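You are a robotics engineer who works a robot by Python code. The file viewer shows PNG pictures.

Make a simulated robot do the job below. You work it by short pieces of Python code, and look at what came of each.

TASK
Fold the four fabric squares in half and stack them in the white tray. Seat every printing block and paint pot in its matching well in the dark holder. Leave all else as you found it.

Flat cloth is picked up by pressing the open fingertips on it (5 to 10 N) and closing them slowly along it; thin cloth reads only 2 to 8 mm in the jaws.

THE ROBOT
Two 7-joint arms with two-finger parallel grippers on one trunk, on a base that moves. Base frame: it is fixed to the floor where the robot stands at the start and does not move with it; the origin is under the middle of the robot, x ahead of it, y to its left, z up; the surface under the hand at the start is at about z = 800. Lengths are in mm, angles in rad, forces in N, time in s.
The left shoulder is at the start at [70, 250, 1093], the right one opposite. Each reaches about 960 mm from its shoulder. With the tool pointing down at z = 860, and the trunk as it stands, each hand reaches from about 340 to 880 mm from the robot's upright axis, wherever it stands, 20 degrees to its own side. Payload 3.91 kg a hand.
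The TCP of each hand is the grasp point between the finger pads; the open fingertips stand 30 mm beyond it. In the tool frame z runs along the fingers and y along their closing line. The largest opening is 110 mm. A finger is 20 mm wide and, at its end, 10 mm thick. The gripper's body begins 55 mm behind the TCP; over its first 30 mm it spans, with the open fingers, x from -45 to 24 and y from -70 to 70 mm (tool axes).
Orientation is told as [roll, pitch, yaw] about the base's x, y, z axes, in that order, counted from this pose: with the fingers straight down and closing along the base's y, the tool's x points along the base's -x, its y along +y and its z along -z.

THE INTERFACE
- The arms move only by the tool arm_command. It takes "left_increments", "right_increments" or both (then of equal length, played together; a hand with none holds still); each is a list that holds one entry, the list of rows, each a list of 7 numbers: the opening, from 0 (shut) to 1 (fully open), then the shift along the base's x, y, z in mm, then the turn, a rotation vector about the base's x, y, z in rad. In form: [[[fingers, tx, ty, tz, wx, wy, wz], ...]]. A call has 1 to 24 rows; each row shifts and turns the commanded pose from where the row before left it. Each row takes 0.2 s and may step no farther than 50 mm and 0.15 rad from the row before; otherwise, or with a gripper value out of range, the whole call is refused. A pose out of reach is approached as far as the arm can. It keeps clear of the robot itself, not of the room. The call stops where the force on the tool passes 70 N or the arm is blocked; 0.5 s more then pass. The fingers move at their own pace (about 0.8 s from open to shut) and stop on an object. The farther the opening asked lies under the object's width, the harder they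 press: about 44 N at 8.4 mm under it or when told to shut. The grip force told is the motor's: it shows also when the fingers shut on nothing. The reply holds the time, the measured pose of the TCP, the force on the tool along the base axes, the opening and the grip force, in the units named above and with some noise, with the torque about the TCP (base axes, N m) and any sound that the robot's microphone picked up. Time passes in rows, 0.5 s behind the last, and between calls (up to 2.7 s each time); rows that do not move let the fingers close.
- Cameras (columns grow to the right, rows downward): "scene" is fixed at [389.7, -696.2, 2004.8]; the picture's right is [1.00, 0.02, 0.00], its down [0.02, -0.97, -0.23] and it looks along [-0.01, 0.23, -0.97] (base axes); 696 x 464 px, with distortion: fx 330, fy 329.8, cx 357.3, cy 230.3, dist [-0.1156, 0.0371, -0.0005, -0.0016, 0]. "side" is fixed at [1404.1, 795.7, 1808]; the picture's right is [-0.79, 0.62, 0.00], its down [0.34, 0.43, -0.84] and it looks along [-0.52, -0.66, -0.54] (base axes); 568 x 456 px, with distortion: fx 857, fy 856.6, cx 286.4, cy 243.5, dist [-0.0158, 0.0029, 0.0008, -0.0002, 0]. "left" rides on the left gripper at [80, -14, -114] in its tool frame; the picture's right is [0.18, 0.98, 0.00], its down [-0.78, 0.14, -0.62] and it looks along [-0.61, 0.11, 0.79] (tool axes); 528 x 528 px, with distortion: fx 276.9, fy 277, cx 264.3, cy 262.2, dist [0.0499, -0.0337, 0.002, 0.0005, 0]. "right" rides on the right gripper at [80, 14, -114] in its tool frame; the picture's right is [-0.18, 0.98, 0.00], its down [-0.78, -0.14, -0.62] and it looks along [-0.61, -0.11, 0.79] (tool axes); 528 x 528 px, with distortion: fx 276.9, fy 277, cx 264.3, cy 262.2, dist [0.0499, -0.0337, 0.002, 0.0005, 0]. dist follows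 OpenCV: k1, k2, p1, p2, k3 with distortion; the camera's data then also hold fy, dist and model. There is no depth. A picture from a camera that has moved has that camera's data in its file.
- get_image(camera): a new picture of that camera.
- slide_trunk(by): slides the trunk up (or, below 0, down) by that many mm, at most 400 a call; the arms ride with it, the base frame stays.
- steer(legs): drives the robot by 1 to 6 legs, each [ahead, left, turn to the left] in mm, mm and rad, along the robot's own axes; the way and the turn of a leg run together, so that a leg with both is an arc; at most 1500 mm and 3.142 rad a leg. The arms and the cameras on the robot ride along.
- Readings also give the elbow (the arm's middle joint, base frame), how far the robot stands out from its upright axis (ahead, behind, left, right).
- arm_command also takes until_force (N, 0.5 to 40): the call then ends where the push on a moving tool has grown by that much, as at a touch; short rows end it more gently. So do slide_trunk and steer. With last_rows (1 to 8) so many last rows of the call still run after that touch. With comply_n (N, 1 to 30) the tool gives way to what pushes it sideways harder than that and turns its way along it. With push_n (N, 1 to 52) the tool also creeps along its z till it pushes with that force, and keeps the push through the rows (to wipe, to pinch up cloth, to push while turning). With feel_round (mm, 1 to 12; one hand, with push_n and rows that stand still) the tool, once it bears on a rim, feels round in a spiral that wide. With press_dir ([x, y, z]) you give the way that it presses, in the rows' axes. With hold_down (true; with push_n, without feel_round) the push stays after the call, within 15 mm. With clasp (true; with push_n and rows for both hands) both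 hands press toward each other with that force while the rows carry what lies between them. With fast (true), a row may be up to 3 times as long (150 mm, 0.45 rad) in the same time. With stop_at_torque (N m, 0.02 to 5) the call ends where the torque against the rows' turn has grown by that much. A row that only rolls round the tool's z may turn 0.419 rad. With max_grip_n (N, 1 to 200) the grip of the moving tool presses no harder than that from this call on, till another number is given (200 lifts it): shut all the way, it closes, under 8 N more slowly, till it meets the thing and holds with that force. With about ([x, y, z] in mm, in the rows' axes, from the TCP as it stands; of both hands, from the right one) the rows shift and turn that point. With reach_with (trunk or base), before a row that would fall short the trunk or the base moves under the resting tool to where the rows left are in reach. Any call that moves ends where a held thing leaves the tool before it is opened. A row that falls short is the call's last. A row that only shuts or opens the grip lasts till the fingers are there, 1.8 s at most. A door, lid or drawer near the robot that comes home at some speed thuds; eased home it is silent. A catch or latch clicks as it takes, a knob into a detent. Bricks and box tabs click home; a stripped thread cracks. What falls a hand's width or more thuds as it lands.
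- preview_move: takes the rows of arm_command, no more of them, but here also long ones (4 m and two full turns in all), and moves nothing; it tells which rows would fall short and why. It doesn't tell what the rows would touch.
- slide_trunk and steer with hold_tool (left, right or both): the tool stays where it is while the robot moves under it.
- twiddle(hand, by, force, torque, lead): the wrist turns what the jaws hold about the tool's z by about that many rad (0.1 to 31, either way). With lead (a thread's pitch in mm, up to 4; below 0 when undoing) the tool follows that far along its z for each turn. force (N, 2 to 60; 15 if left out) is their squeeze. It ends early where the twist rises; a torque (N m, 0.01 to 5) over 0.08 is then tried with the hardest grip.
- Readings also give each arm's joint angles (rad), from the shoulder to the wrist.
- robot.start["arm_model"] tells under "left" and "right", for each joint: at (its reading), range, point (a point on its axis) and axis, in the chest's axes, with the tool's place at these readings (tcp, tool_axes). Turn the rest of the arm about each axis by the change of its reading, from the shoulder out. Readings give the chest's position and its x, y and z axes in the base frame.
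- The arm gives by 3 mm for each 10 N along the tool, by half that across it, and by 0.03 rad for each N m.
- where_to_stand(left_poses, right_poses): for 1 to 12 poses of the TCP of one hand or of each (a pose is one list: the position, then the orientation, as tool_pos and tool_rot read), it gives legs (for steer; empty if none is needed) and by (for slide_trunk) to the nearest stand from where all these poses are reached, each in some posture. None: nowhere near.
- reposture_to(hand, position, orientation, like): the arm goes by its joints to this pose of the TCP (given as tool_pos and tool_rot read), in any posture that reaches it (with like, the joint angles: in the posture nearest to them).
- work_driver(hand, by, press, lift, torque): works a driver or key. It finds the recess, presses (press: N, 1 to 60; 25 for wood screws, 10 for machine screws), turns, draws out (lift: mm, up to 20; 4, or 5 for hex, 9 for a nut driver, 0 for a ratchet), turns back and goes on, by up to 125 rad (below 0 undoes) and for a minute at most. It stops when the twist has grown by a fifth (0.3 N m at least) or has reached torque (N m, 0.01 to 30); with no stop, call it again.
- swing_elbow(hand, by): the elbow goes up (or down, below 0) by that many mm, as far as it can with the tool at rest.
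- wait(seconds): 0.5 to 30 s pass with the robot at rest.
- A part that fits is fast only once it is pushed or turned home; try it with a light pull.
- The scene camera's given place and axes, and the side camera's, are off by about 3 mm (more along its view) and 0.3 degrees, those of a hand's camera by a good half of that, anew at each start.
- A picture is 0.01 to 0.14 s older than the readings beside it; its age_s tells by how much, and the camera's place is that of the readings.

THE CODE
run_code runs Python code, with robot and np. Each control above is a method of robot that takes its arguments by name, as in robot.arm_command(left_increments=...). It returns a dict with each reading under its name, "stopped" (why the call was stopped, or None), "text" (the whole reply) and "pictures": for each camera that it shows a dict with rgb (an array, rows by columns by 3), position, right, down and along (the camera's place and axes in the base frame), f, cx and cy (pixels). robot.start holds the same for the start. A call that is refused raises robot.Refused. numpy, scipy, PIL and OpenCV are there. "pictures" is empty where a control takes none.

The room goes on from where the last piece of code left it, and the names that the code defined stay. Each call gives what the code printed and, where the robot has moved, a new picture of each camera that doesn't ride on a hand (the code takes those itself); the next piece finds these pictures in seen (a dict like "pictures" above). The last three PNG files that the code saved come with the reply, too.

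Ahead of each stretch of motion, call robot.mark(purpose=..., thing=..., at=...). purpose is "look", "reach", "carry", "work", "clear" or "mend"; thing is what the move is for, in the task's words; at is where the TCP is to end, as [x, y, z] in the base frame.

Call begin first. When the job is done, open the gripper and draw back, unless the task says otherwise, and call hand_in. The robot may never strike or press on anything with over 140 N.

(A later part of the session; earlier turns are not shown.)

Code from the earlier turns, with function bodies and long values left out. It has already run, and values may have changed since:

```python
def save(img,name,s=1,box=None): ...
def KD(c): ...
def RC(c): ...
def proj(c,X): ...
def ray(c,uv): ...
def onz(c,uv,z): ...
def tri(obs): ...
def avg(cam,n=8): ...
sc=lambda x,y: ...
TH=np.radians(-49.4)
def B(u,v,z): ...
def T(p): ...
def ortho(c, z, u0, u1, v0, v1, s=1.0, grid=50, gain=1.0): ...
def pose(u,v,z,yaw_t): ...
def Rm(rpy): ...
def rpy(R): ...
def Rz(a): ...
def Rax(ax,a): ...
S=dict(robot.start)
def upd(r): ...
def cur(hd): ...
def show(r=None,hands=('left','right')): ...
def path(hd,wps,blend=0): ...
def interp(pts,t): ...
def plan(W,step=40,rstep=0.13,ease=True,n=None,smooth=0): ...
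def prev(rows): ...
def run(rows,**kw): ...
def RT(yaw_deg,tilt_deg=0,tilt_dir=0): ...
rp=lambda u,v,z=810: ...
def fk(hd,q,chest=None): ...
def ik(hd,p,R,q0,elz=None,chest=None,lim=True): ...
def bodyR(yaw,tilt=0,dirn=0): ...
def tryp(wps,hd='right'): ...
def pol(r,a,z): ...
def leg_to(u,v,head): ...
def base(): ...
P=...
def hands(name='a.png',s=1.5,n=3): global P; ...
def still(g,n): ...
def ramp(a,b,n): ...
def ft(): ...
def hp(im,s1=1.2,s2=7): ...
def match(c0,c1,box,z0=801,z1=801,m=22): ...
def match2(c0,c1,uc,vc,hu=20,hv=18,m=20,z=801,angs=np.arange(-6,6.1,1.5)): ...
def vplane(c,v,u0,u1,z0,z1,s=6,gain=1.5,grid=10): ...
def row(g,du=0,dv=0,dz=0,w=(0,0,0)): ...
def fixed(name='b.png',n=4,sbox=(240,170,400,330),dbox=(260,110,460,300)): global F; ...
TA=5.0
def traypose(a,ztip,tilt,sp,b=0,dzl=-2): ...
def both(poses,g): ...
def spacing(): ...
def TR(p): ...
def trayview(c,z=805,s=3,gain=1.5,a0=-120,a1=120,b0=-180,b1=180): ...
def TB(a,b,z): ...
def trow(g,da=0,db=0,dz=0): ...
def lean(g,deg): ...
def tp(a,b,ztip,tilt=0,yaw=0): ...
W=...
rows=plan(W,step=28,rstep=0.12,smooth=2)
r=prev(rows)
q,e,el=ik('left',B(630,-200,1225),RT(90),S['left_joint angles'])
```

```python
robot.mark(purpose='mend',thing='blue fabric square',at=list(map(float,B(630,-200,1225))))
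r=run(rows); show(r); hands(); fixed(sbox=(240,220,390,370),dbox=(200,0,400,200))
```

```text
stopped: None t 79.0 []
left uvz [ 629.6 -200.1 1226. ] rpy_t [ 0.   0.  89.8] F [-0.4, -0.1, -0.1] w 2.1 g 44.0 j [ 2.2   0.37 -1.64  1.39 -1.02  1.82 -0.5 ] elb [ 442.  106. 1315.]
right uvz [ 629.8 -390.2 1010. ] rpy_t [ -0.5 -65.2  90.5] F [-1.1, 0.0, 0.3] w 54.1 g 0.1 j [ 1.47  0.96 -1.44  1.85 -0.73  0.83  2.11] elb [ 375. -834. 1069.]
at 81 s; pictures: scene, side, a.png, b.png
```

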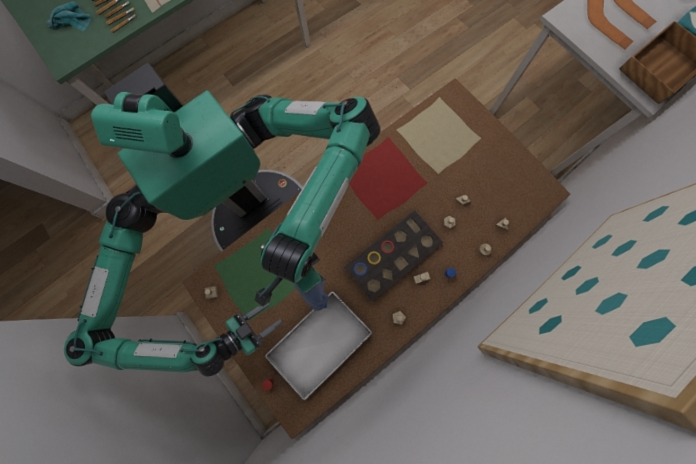

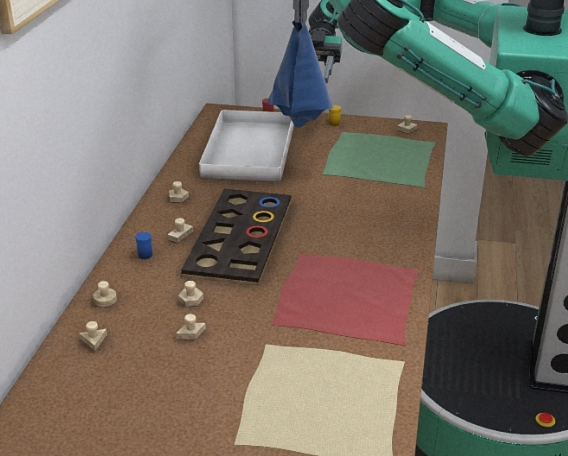

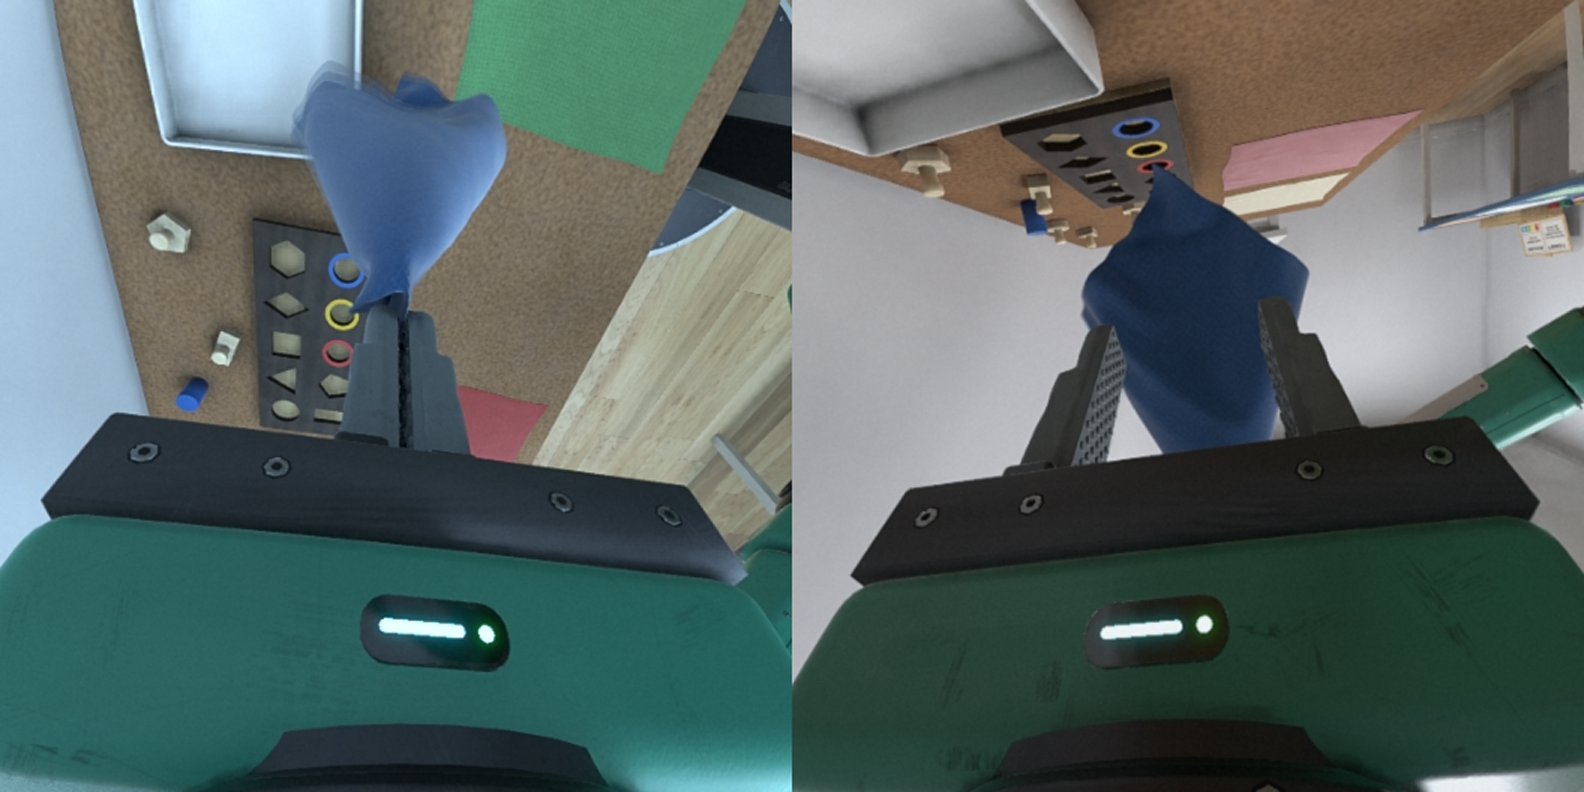

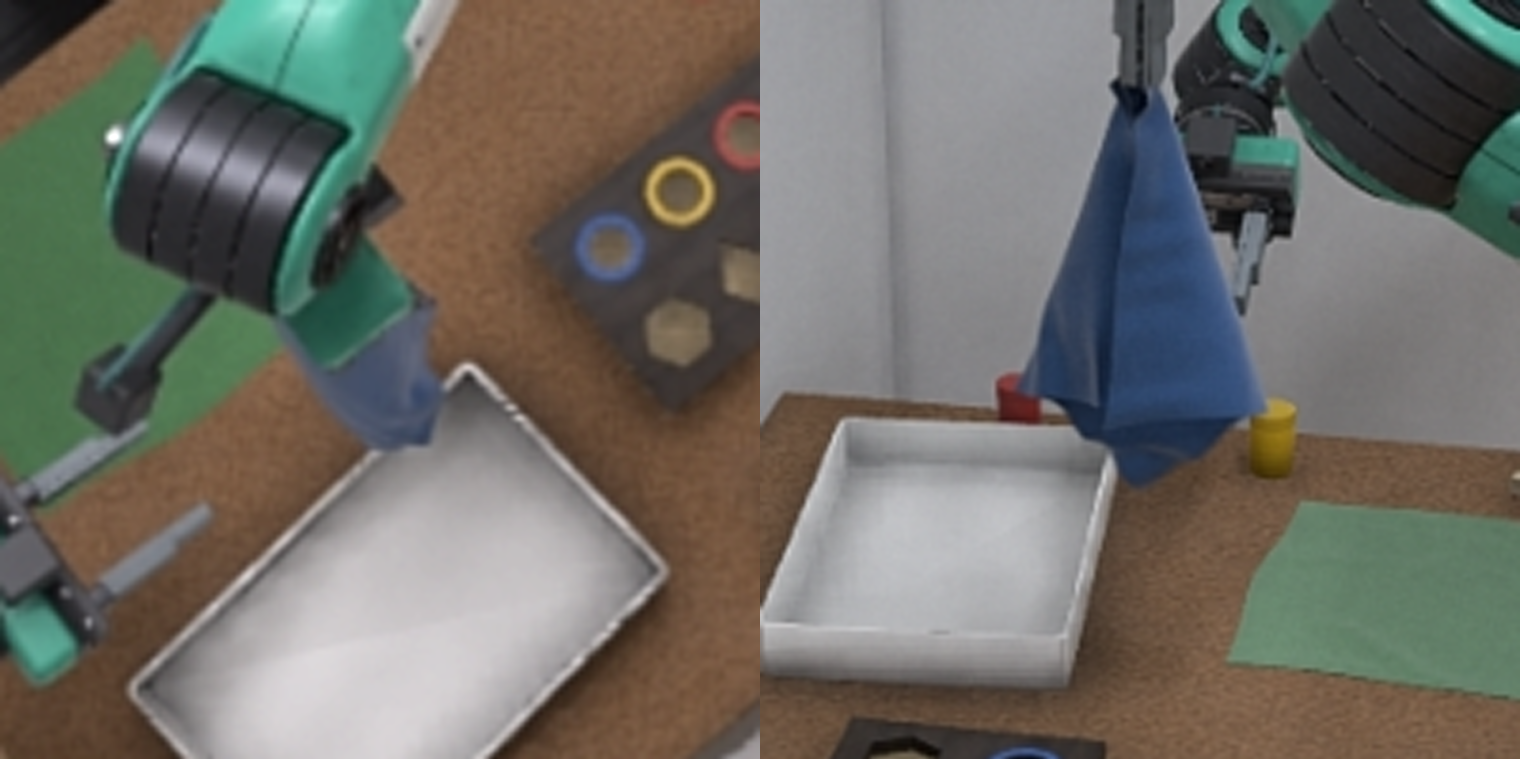

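```python
F={c:avg(c,10) for c in ['scene','side']}; hands(n=5)
save(np.clip(F['side']['rgb'][0:140,255:345]*1.5,0,255).astype(np.uint8),'a.png',8)
save(np.hstack([np.clip(P['left']['rgb'][20:240,180:360]*1.1,0,255).astype(np.uint8),np.clip(P['right']['rgb'][90:310,180:360]*2.2,0,255).astype(np.uint8)]),'b.png',4.3)
save(np.clip(F['scene']['rgb'][265:320,290:345]*2.2,0,255).astype(np.uint8),'c.png',14)
```

```text
at 83 s; pictures: a.png, b.png, c.png
```

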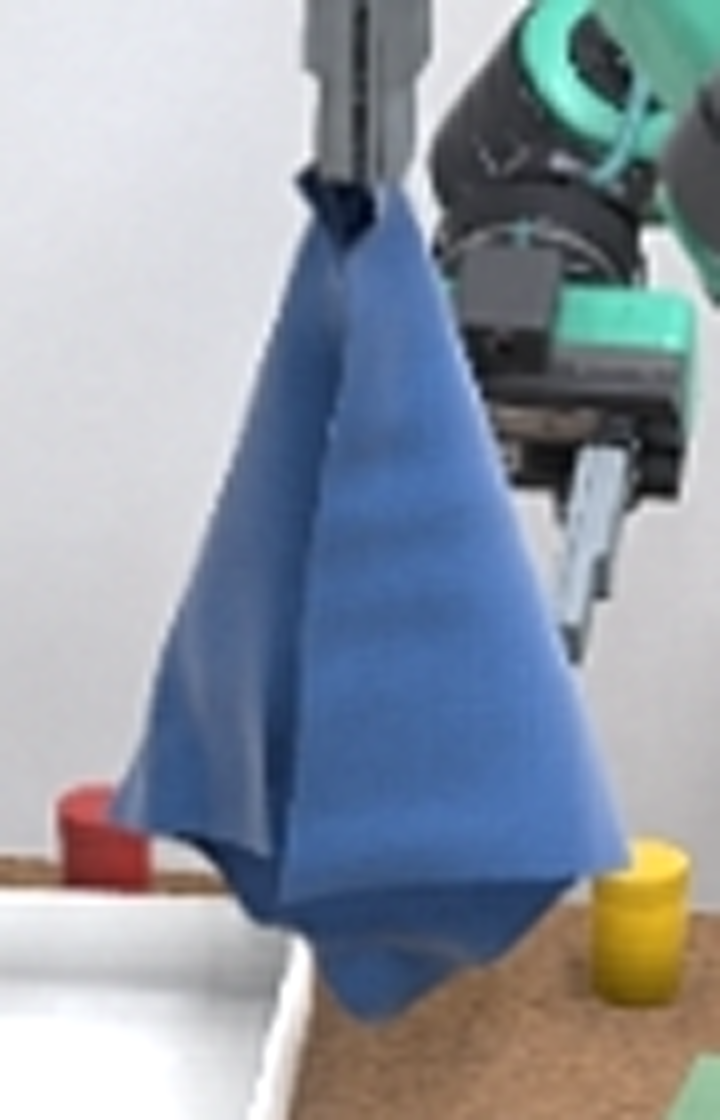

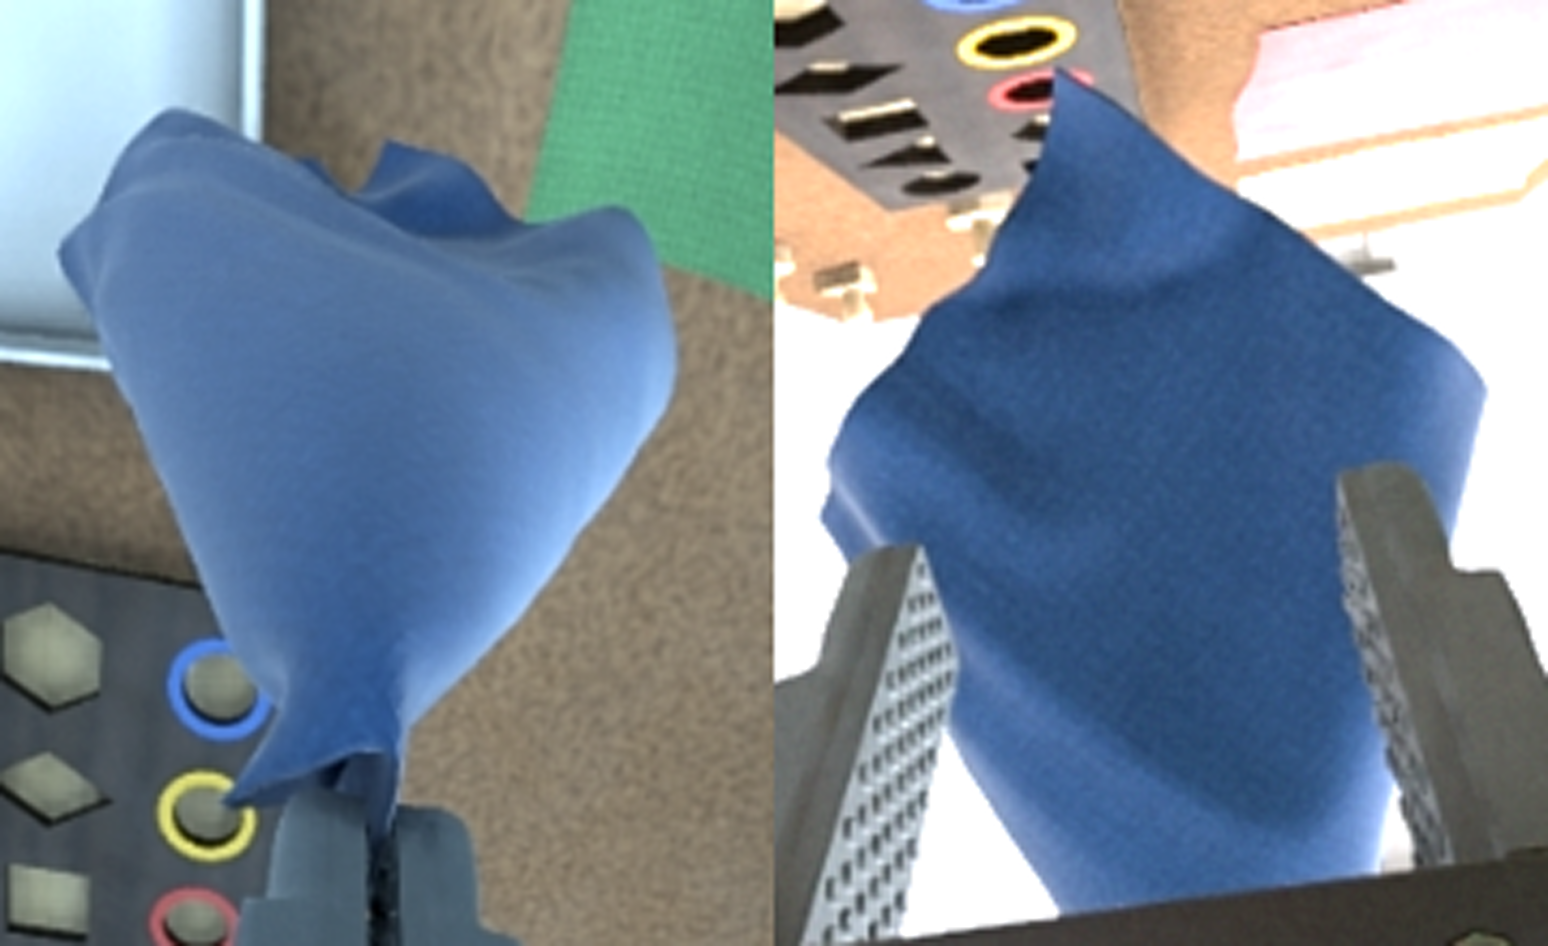

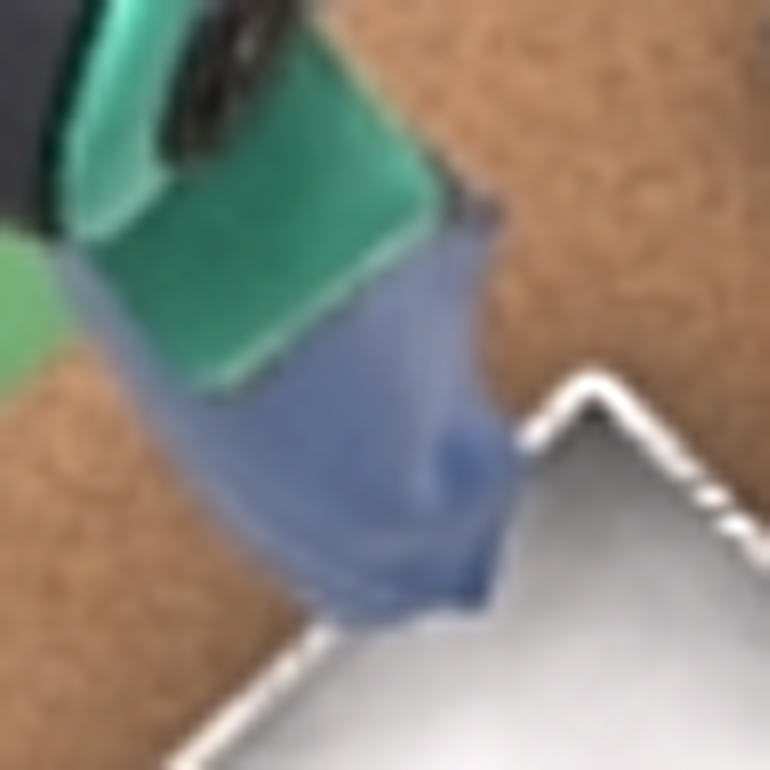

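```python
sdp=lambda x,y:(255+(x+.5)/8-.5,(y+.5)/8-.5)
scp=lambda x,y:(290+(x+.5)/14-.5,265+(y+.5)/14-.5)
lp=lambda x,y:(180+(x+.5)/4.3-.5,20+(y+.5)/4.3-.5)
rp_=lambda x,y:(180+(x-774+.5)/4.3-.5,90+(y+.5)/4.3-.5)
def t3(n,o):
    X,e=tri(o); print(n,T(X).round(),e); return X
t3('bottom',[(P['left'],lp(385,142)),(P['right'],rp_(1056,68))])
t3('bottom s',[(F['side'],sdp(372,1022)),(P['right'],rp_(1056,68))])
t3('near fold',[(F['side'],sdp(630,865)),(P['right'],rp_(1486,392))])
t3('far tip',[(F['side'],sdp(108,822)),(P['right'],rp_(822,517)),(P['left'],lp(60,250))])
t3('LL?',[(F['side'],sdp(283,900)),(F['scene'],scp(500,205))])
t3('TR?',[(F['side'],sdp(265,850)),(F['scene'],scp(500,205))])
tip=cur('left')[0]-[0,0,30]
for n,px in [('LL',sdp(283,900)),('TR',sdp(265,850))]:
    for z in (960,970,980,990,1000,1010):
        X=onz(F['side'],[px],z)[0]; print(n,T(X).round(),np.linalg.norm(X-tip).round())
```

```text
bottom [ 638. -270.  907.] [array([-0.8, -0.3]), array([ 1.2, -0.2])]
bottom s [ 642. -282.  912.] [array([1.3, 0.5]), array([-3.7,  2.4])]
near fold [ 563. -263.  981.] [array([ 0.6, -0.1]), array([-1.8,  0.1])]
far tip [ 715. -238.  987.] [array([0.4, 1.7]), array([1.3, 3.2]), array([-1.8, -2.1])]
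LL? [ 651. -175. 1000.] [array([ 0.1, -0. ]), array([0.1, 0.1])]
TR? [ 655. -175. 1016.] [array([ 0.8, -0.1]), array([0.5, 0.4])]
LL [ 669. -263.  960.] 247.0
LL [ 664. -241.  970.] 232.0
LL [ 660. -219.  980.] 219.0
LL [ 656. -197.  990.] 208.0
LL [ 652. -176. 1000.] 199.0
LL [ 647. -154. 1010.] 193.0
TR [ 681. -297.  960.] 260.0
TR [ 677. -275.  970.] 243.0
TR [ 672. -253.  980.] 226.0
TR [ 668. -231.  990.] 212.0
TR [ 663. -209. 1000.] 199.0
TR [ 659. -186. 1010.] 189.0
at 83 s; pictures: none, as the robot has not moved
```

```python
robot.mark(purpose='mend',thing='blue fabric square',at=list(map(float,B(630,-200,1225))))
rows=plan({'left':[(B(630,-200,1225),RT(90+145),0)]},rstep=0.135); r=prev(rows)
if 'short' not in r['text']:
    r=run(rows); show(r)
    for _ in range(20): robot.get_image(camera='side')
    F={c:avg(c,8) for c in ['scene','side']}; hands(n=5)
    save(np.clip(F['side']['rgb'][0:150,245:355]*1.5,0,255).astype(np.uint8),'a.png',6)
    save(np.hstack([np.clip(P['left']['rgb'][20:240,170:370]*1.1,0,255).astype(np.uint8),np.clip(P['right']['rgb'][90:310,170:370]*2.2,0,255).astype(np.uint8)]),'b.png',4)
    save(np.clip(F['scene']['rgb'][255:325,275:345]*2.2,0,255).astype(np.uint8),'c.png',10)
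```

```text
every row is in reach
stopped: None t 87.9 []
left uvz [ 629.7 -200.4 1224.1] rpy_t [-1.000e-01  2.000e-01 -1.249e+02] F [-0.1, -0.2, 0.2] w 2.0 g 44.2 j [ 2.48  0.28 -2.1   1.4  -0.7   1.59  1.84] elb [ 378.   77. 1395.]
right uvz [ 629.5 -390.3 1010.5] rpy_t [ -0.5 -65.2  90.5] F [-0.9, 0.1, 0.4] w 54.1 g 0.1 j [ 1.47  0.96 -1.44  1.85 -0.73  0.83  2.11] elb [ 376. -834. 1070.]
at 88 s; pictures: scene, side, a.png, b.png, c.png
```

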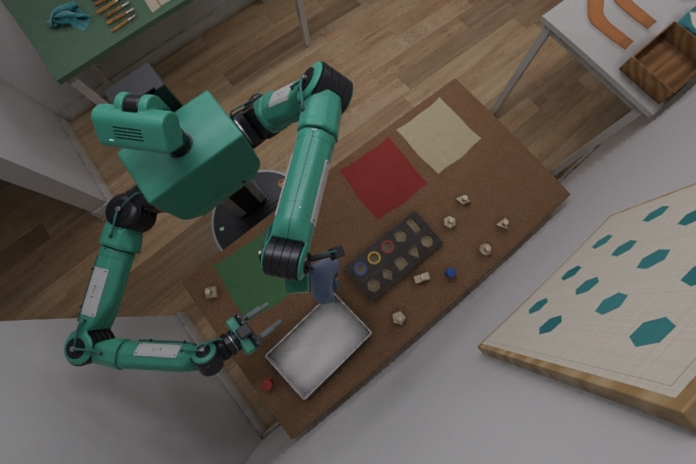

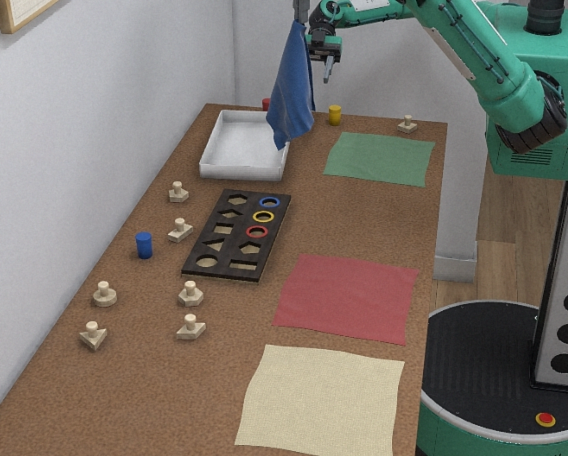

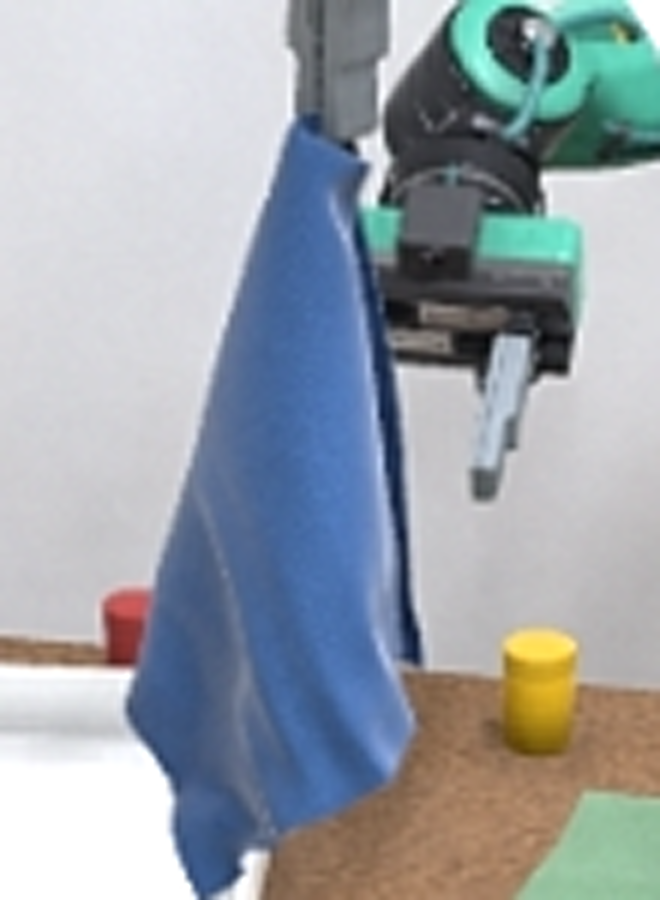

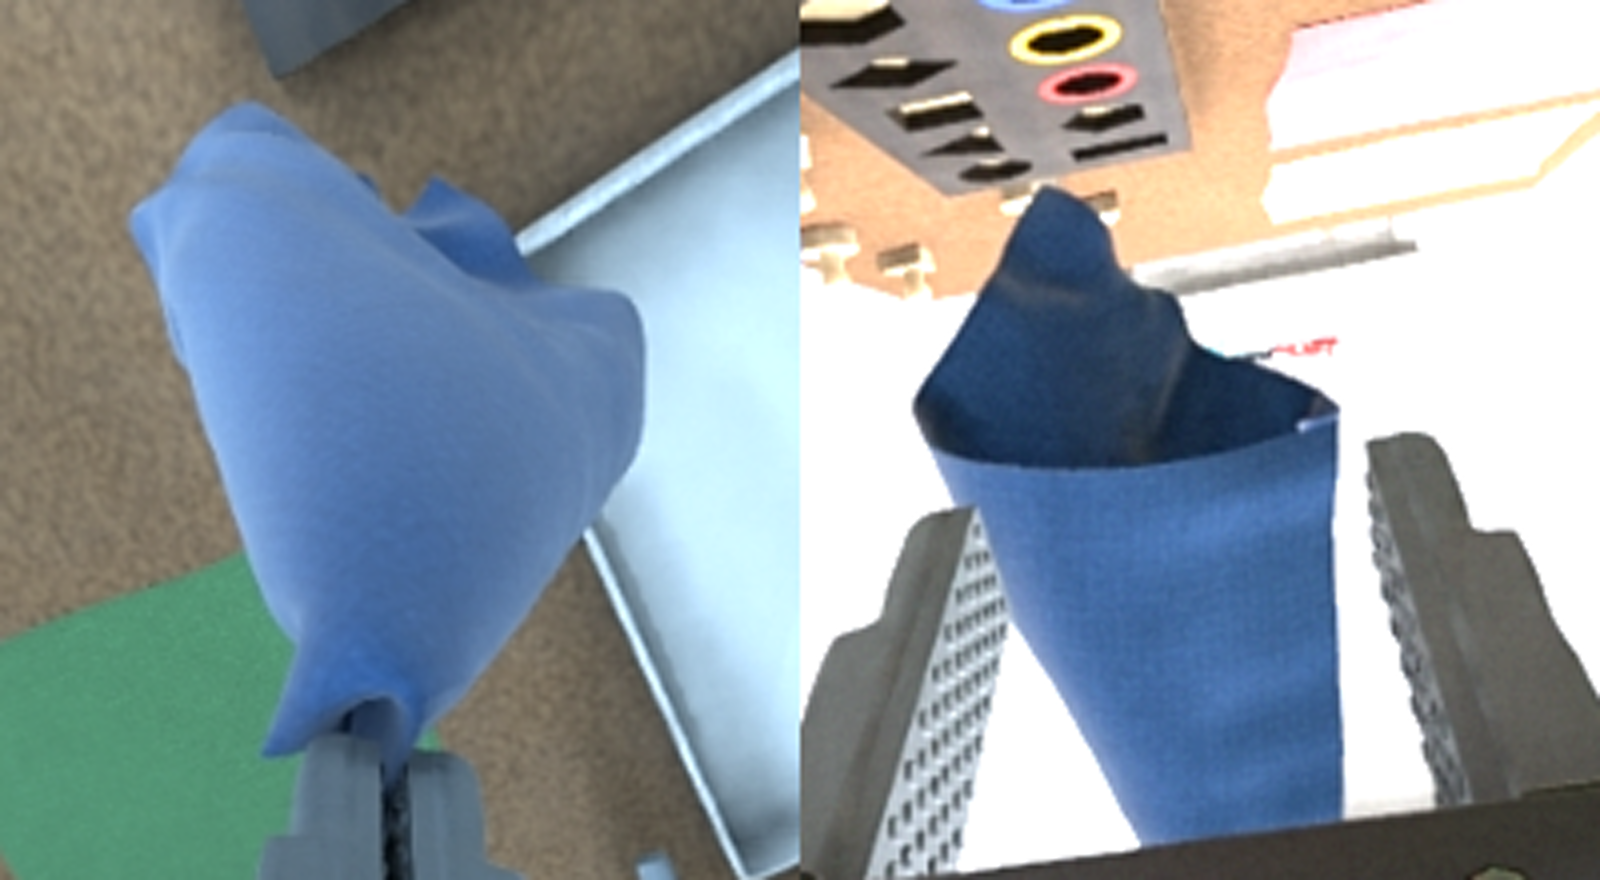

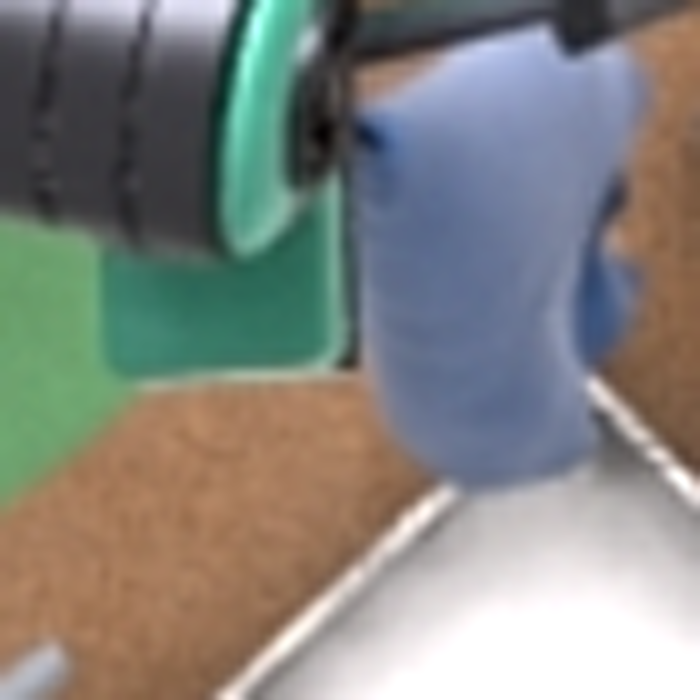

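```python
F={c:avg(c,12) for c in ['scene','side']}; hands(n=12)
save(np.clip(P['right']['rgb'][160:230,250:330].astype(float)*3,0,255).astype(np.uint8),'a.png',12)
save(np.clip(F['side']['rgb'][80:140,280:335].astype(float)*1.7,0,255).astype(np.uint8),'b.png',14)
X=t3('LL',[(F['side'],(314.6,110)),(P['right'],(304.3,192.7))])
t3('LL fold',[(F['side'],(245+126/6,706/6)),(P['right'],(170+114/4,90+405/4)),(P['left'],(170+640/4,20+305/4))])
t3('TR fold',[(F['side'],(245+414/6,728/6)),(P['left'],(170+130/4,20+215/4))])
print(np.linalg.norm(X-(cur('left')[0]-[0,0,30])))
```

```text
LL [ 600. -227.  986.] [array([1.5, 0.4]), array([-3.3,  1.3])]
LL fold [ 714. -201.  967.] [array([-0.2,  1.1]), array([1.4, 1.5]), array([1.2, 1.2])]
TR fold [ 593. -121. 1006.] [array([-2.5,  0.5]), array([-4. ,  4.3])]
211.75553621467535
at 88 s; pictures: a.png, b.png
```

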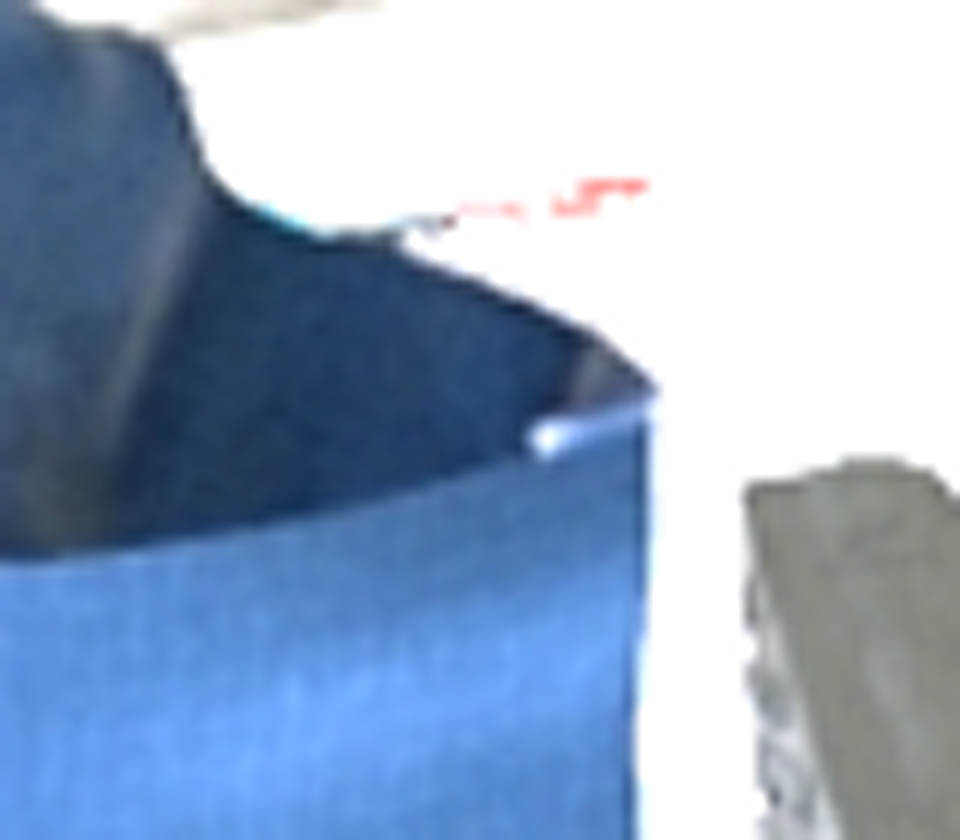

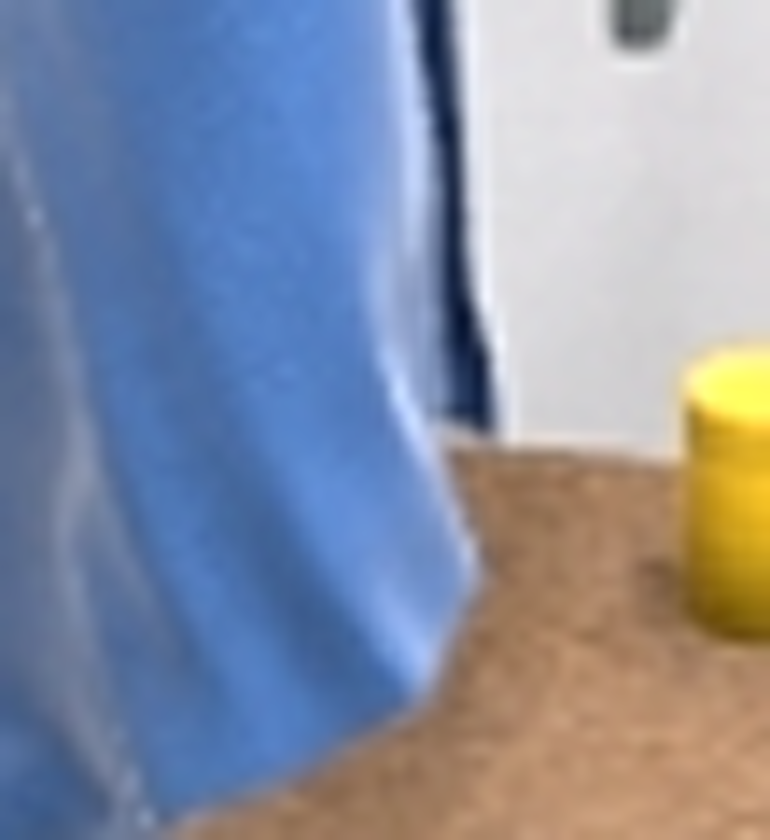

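```python
def Rap(az,tilt): return Rz(np.radians(az))@RT(0,tilt,0)
print(np.abs(Rap(90,65)-RT(90,65,90)).max())
def tipw(u,v,z,R,g): return (B(u,v,z)-30*R[:,2],R,g)
W={'right':[tipw(555,-320,1000,Rap(55,70),0.3),tipw(535,-255,1000,Rap(20,74),0.22),tipw(555,-229,998,Rap(0,75),0.2)]}
rows=plan(W,step=30,rstep=0.13,smooth=2); print(len(rows['right'])); r=prev(rows)
q=S['right_joint angles']
for w in W['right']:
    q,e,el=ik('right',w[0],w[1],q); print(q.round(2),round(e,1),T(el).round())
```

```text
2.220446049250313e-16
14
right hand would fall short: row 8, 9, 10 (row 8: joint 4 at its end (1 is at the shoulder); short by 14.0 mm and 0.105 rad; another posture of the arm reaches the last pose; with reach_with the robot looks for a place from which the rows are in reach)
[ 2.16  0.88 -2.3   2.43 -0.05 -0.41  1.85] 0.0 [ 359. -817. 1229.]
[ 2.03  0.26 -2.06  2.5   0.35 -1.6   2.17] 0.0 [ 486. -603. 1258.]
[ 1.94  0.03 -1.93  2.28  0.62 -1.92  2.25] 0.0 [ 507. -510. 1232.]
at 88 s; pictures: scene, side
```

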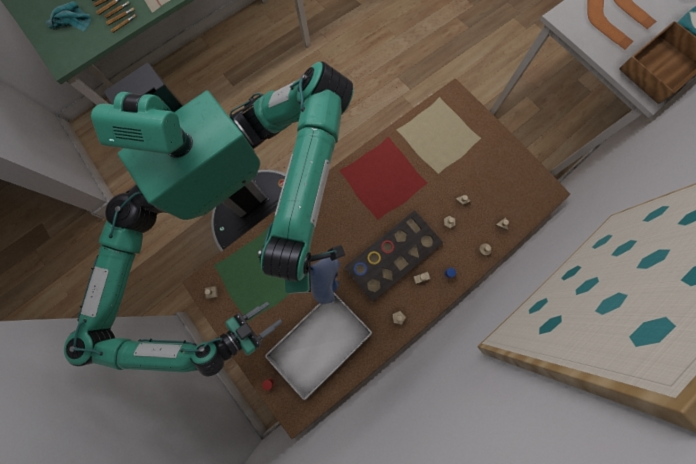

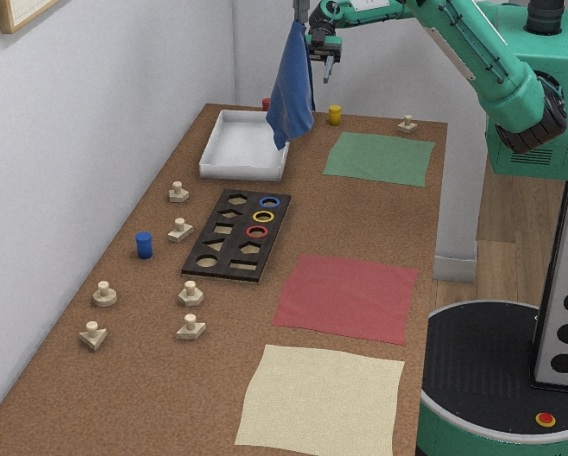

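```python
AZ=45
LLp=np.array([735,-270])+Rz(np.radians(AZ))[:2,:2]@np.array([-30,-27]); d=np.array([np.cos(np.radians(AZ)),np.sin(np.radians(AZ))]); print(LLp)
W={'left':[(B(735,-270,1225),RT(235+AZ),0)],'right':[tipw(*(LLp-55*d),1003,Rap(AZ,66),0.2)]}
rows=plan(W,step=16,rstep=0.08); print(len(rows['right'])); r=prev(rows)
for hd in W:
    w=W[hd][0]; q,e,el=ik(hd,w[0],w[1],S[hd+'_joint angles']); print(q.round(2),round(e,1),T(el).round())
```

```text
[ 732.87867966 -310.30508653]
12
every row is in reach
[ 2.3  -0.06 -2.22  0.77 -0.61  1.71  2.4 ] 0.0 [ 438.  -59. 1348.]
[ 2.25  0.7  -2.42  2.09 -0.06 -0.29  2.08] 0.0 [ 385. -765. 1279.]
at 88 s; pictures: scene, side
```

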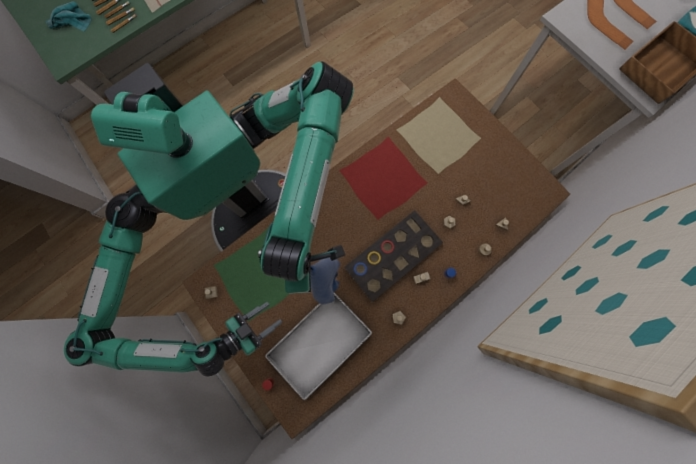

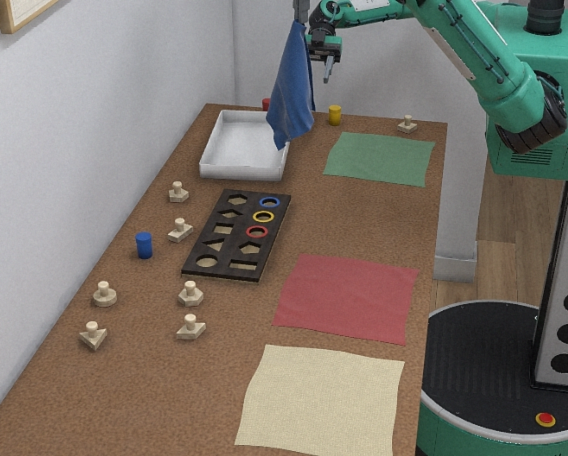

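```python
robot.mark(purpose='mend',thing='blue fabric square',at=list(map(float,W['right'][0][0])))
r=run(rows); show(r)
for _ in range(30): robot.get_image(camera='side')
F={c:avg(c,8) for c in ['scene','side']}; hands(n=5)
save(np.clip(F['side']['rgb'][0:150,200:340]*1.5,0,255).astype(np.uint8),'b.png',6)
save(np.clip(P['right']['rgb'][60:310,150:400]*2.2,0,255).astype(np.uint8),'c.png',4)
```

```text
stopped: None t 91.0 []
left uvz [ 735.1 -270.  1224.8] rpy_t [ -0.1   0.1 -80.2] F [-0.4, 0.0, 0.1] w 2.0 g 43.4 j [ 2.32 -0.06 -2.25  0.79 -0.58  1.7   2.39] elb [ 432.  -57. 1354.]
right uvz [ 674.3 -368.7 1015.3] rpy_t [  0.2 -66.3  44.8] F [-1.1, 0.0, 0.1] w 22.1 g 0.0 j [ 2.35  0.6  -2.56  2.1  -0.38 -0.33  2.49] elb [ 381. -736. 1316.]
at 95 s; pictures: scene, side, a.png, b.png, c.png
```

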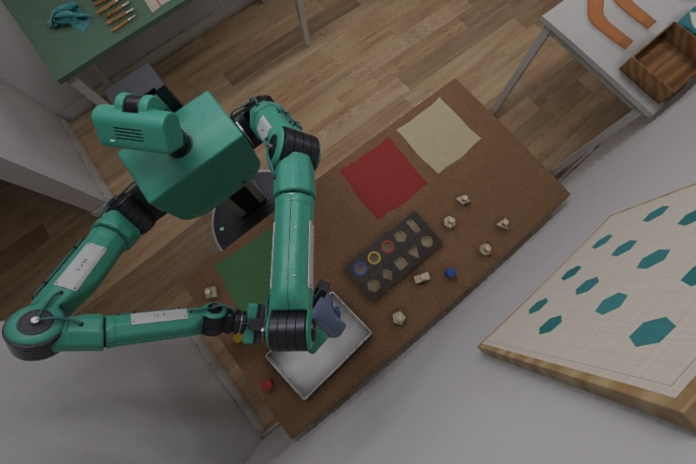

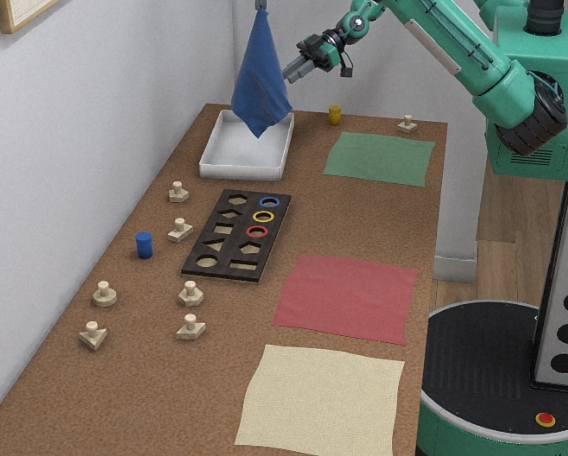

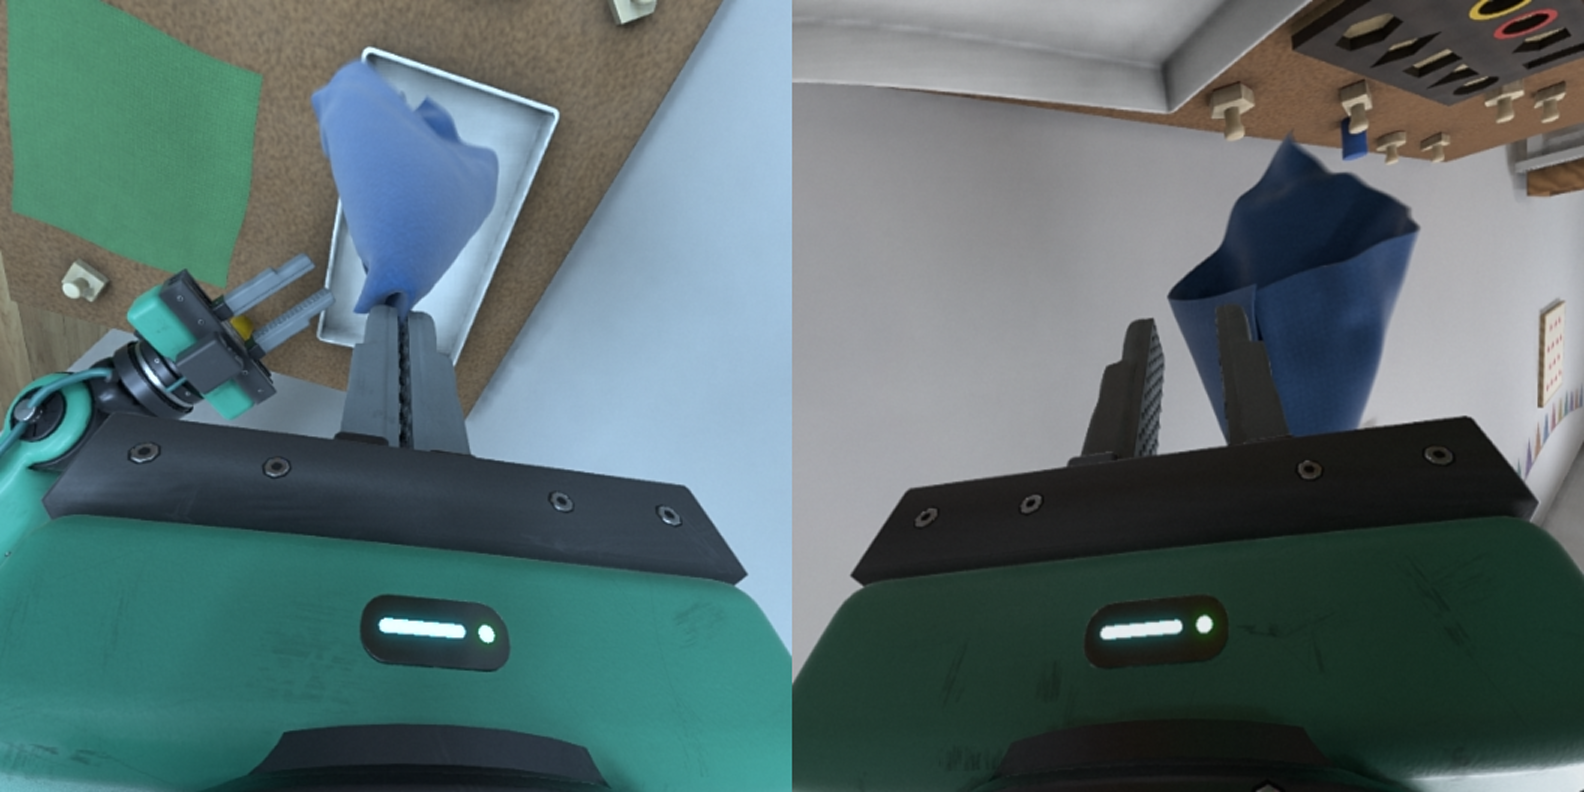

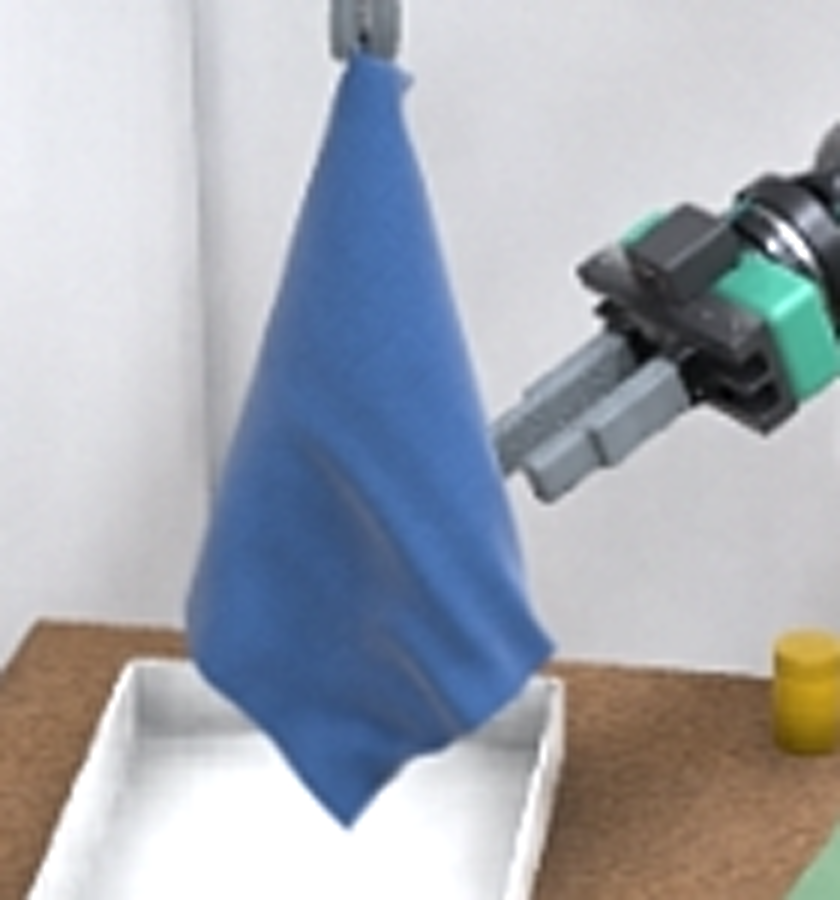

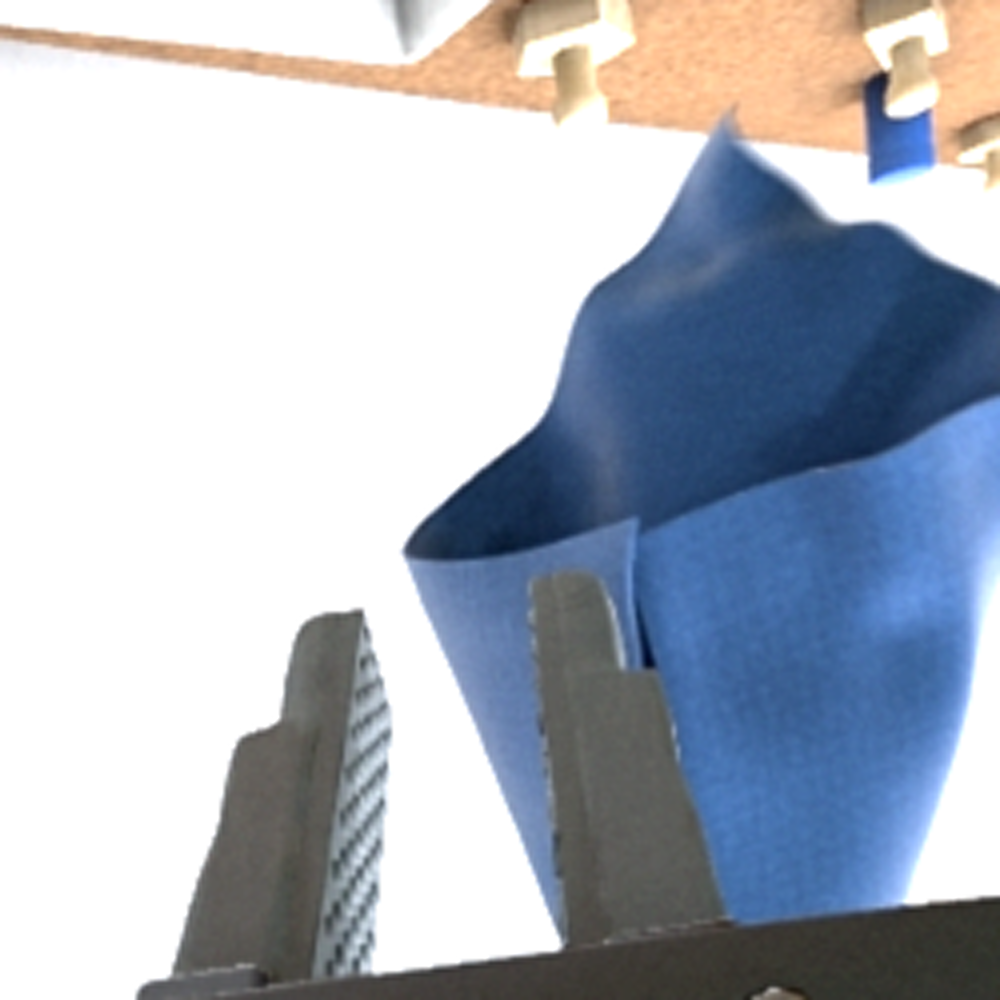

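```python
for _ in range(10): robot.get_image(camera='side')
hands(n=10)
save(np.clip(P['right']['rgb'][150:240,240:350].astype(float)*2.6,0,255).astype(np.uint8),'a.png',10)
def cam_at(hd,p,R):
    c=dict(P[hd]); p0,R0_=cur(hd); M=R@R0_.T
    c['position']=p+M@(c['position']-p0)
    for k in('right','down','along'): c[k]=M@c[k]
    return c
def moved(c,M,t):
    c=dict(c); c['position']=M@c['position']+t
    for k in('right','down','along'): c[k]=M@c[k]
    return c
Rt=lambda e:Rz(TH)@Rm(np.radians(e))
cprev=cam_at('right',B(629.5,-390.3,1010.5),Rt([-0.5,-65.2,90.5]))
pl,Rl=cur('left'); M=Rl@Rt([-0.1,0.2,-124.9]).T; t=pl-M@B(629.7,-200.4,1224.1)
cp=moved(cprev,M,t)
LL=t3('LL',[(cp,(304.3,192.7)),(P['right'],(309.2,189.4))])
TRc=t3('TR',[(cp,(294.8,196.2)),(P['right'],(310.3,193.6))])
p,R=cur('right'); print('in tool frame',((LL-p)@R).round(1),((TRc-p)@R).round(1), np.linalg.norm(LL-pl+[0,0,30]))
# flap's lower edge: intersect with z levels
for px in [(295,194),(280,198),(265,200)]:
    print(px,((onz(P['right'],[px],LL[2]-2)[0]-p)@R).round(), )
```

```text
LL [ 706. -292.  988.] [array([0.2, 1.7]), array([-0.3, -2.6])]
TR [ 713. -283.  991.] [array([0.3, 2.2]), array([-0.4, -3.3])]
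in tool frame [-6.  31.4 81.4] [-13.   32.8  90.5] 209.809436192636
(295, 194) [ 105.   12. -166.]
(280, 198) [ 100.   15. -156.]
(265, 200) [ 102.   18. -159.]
at 96 s; pictures: a.png
```

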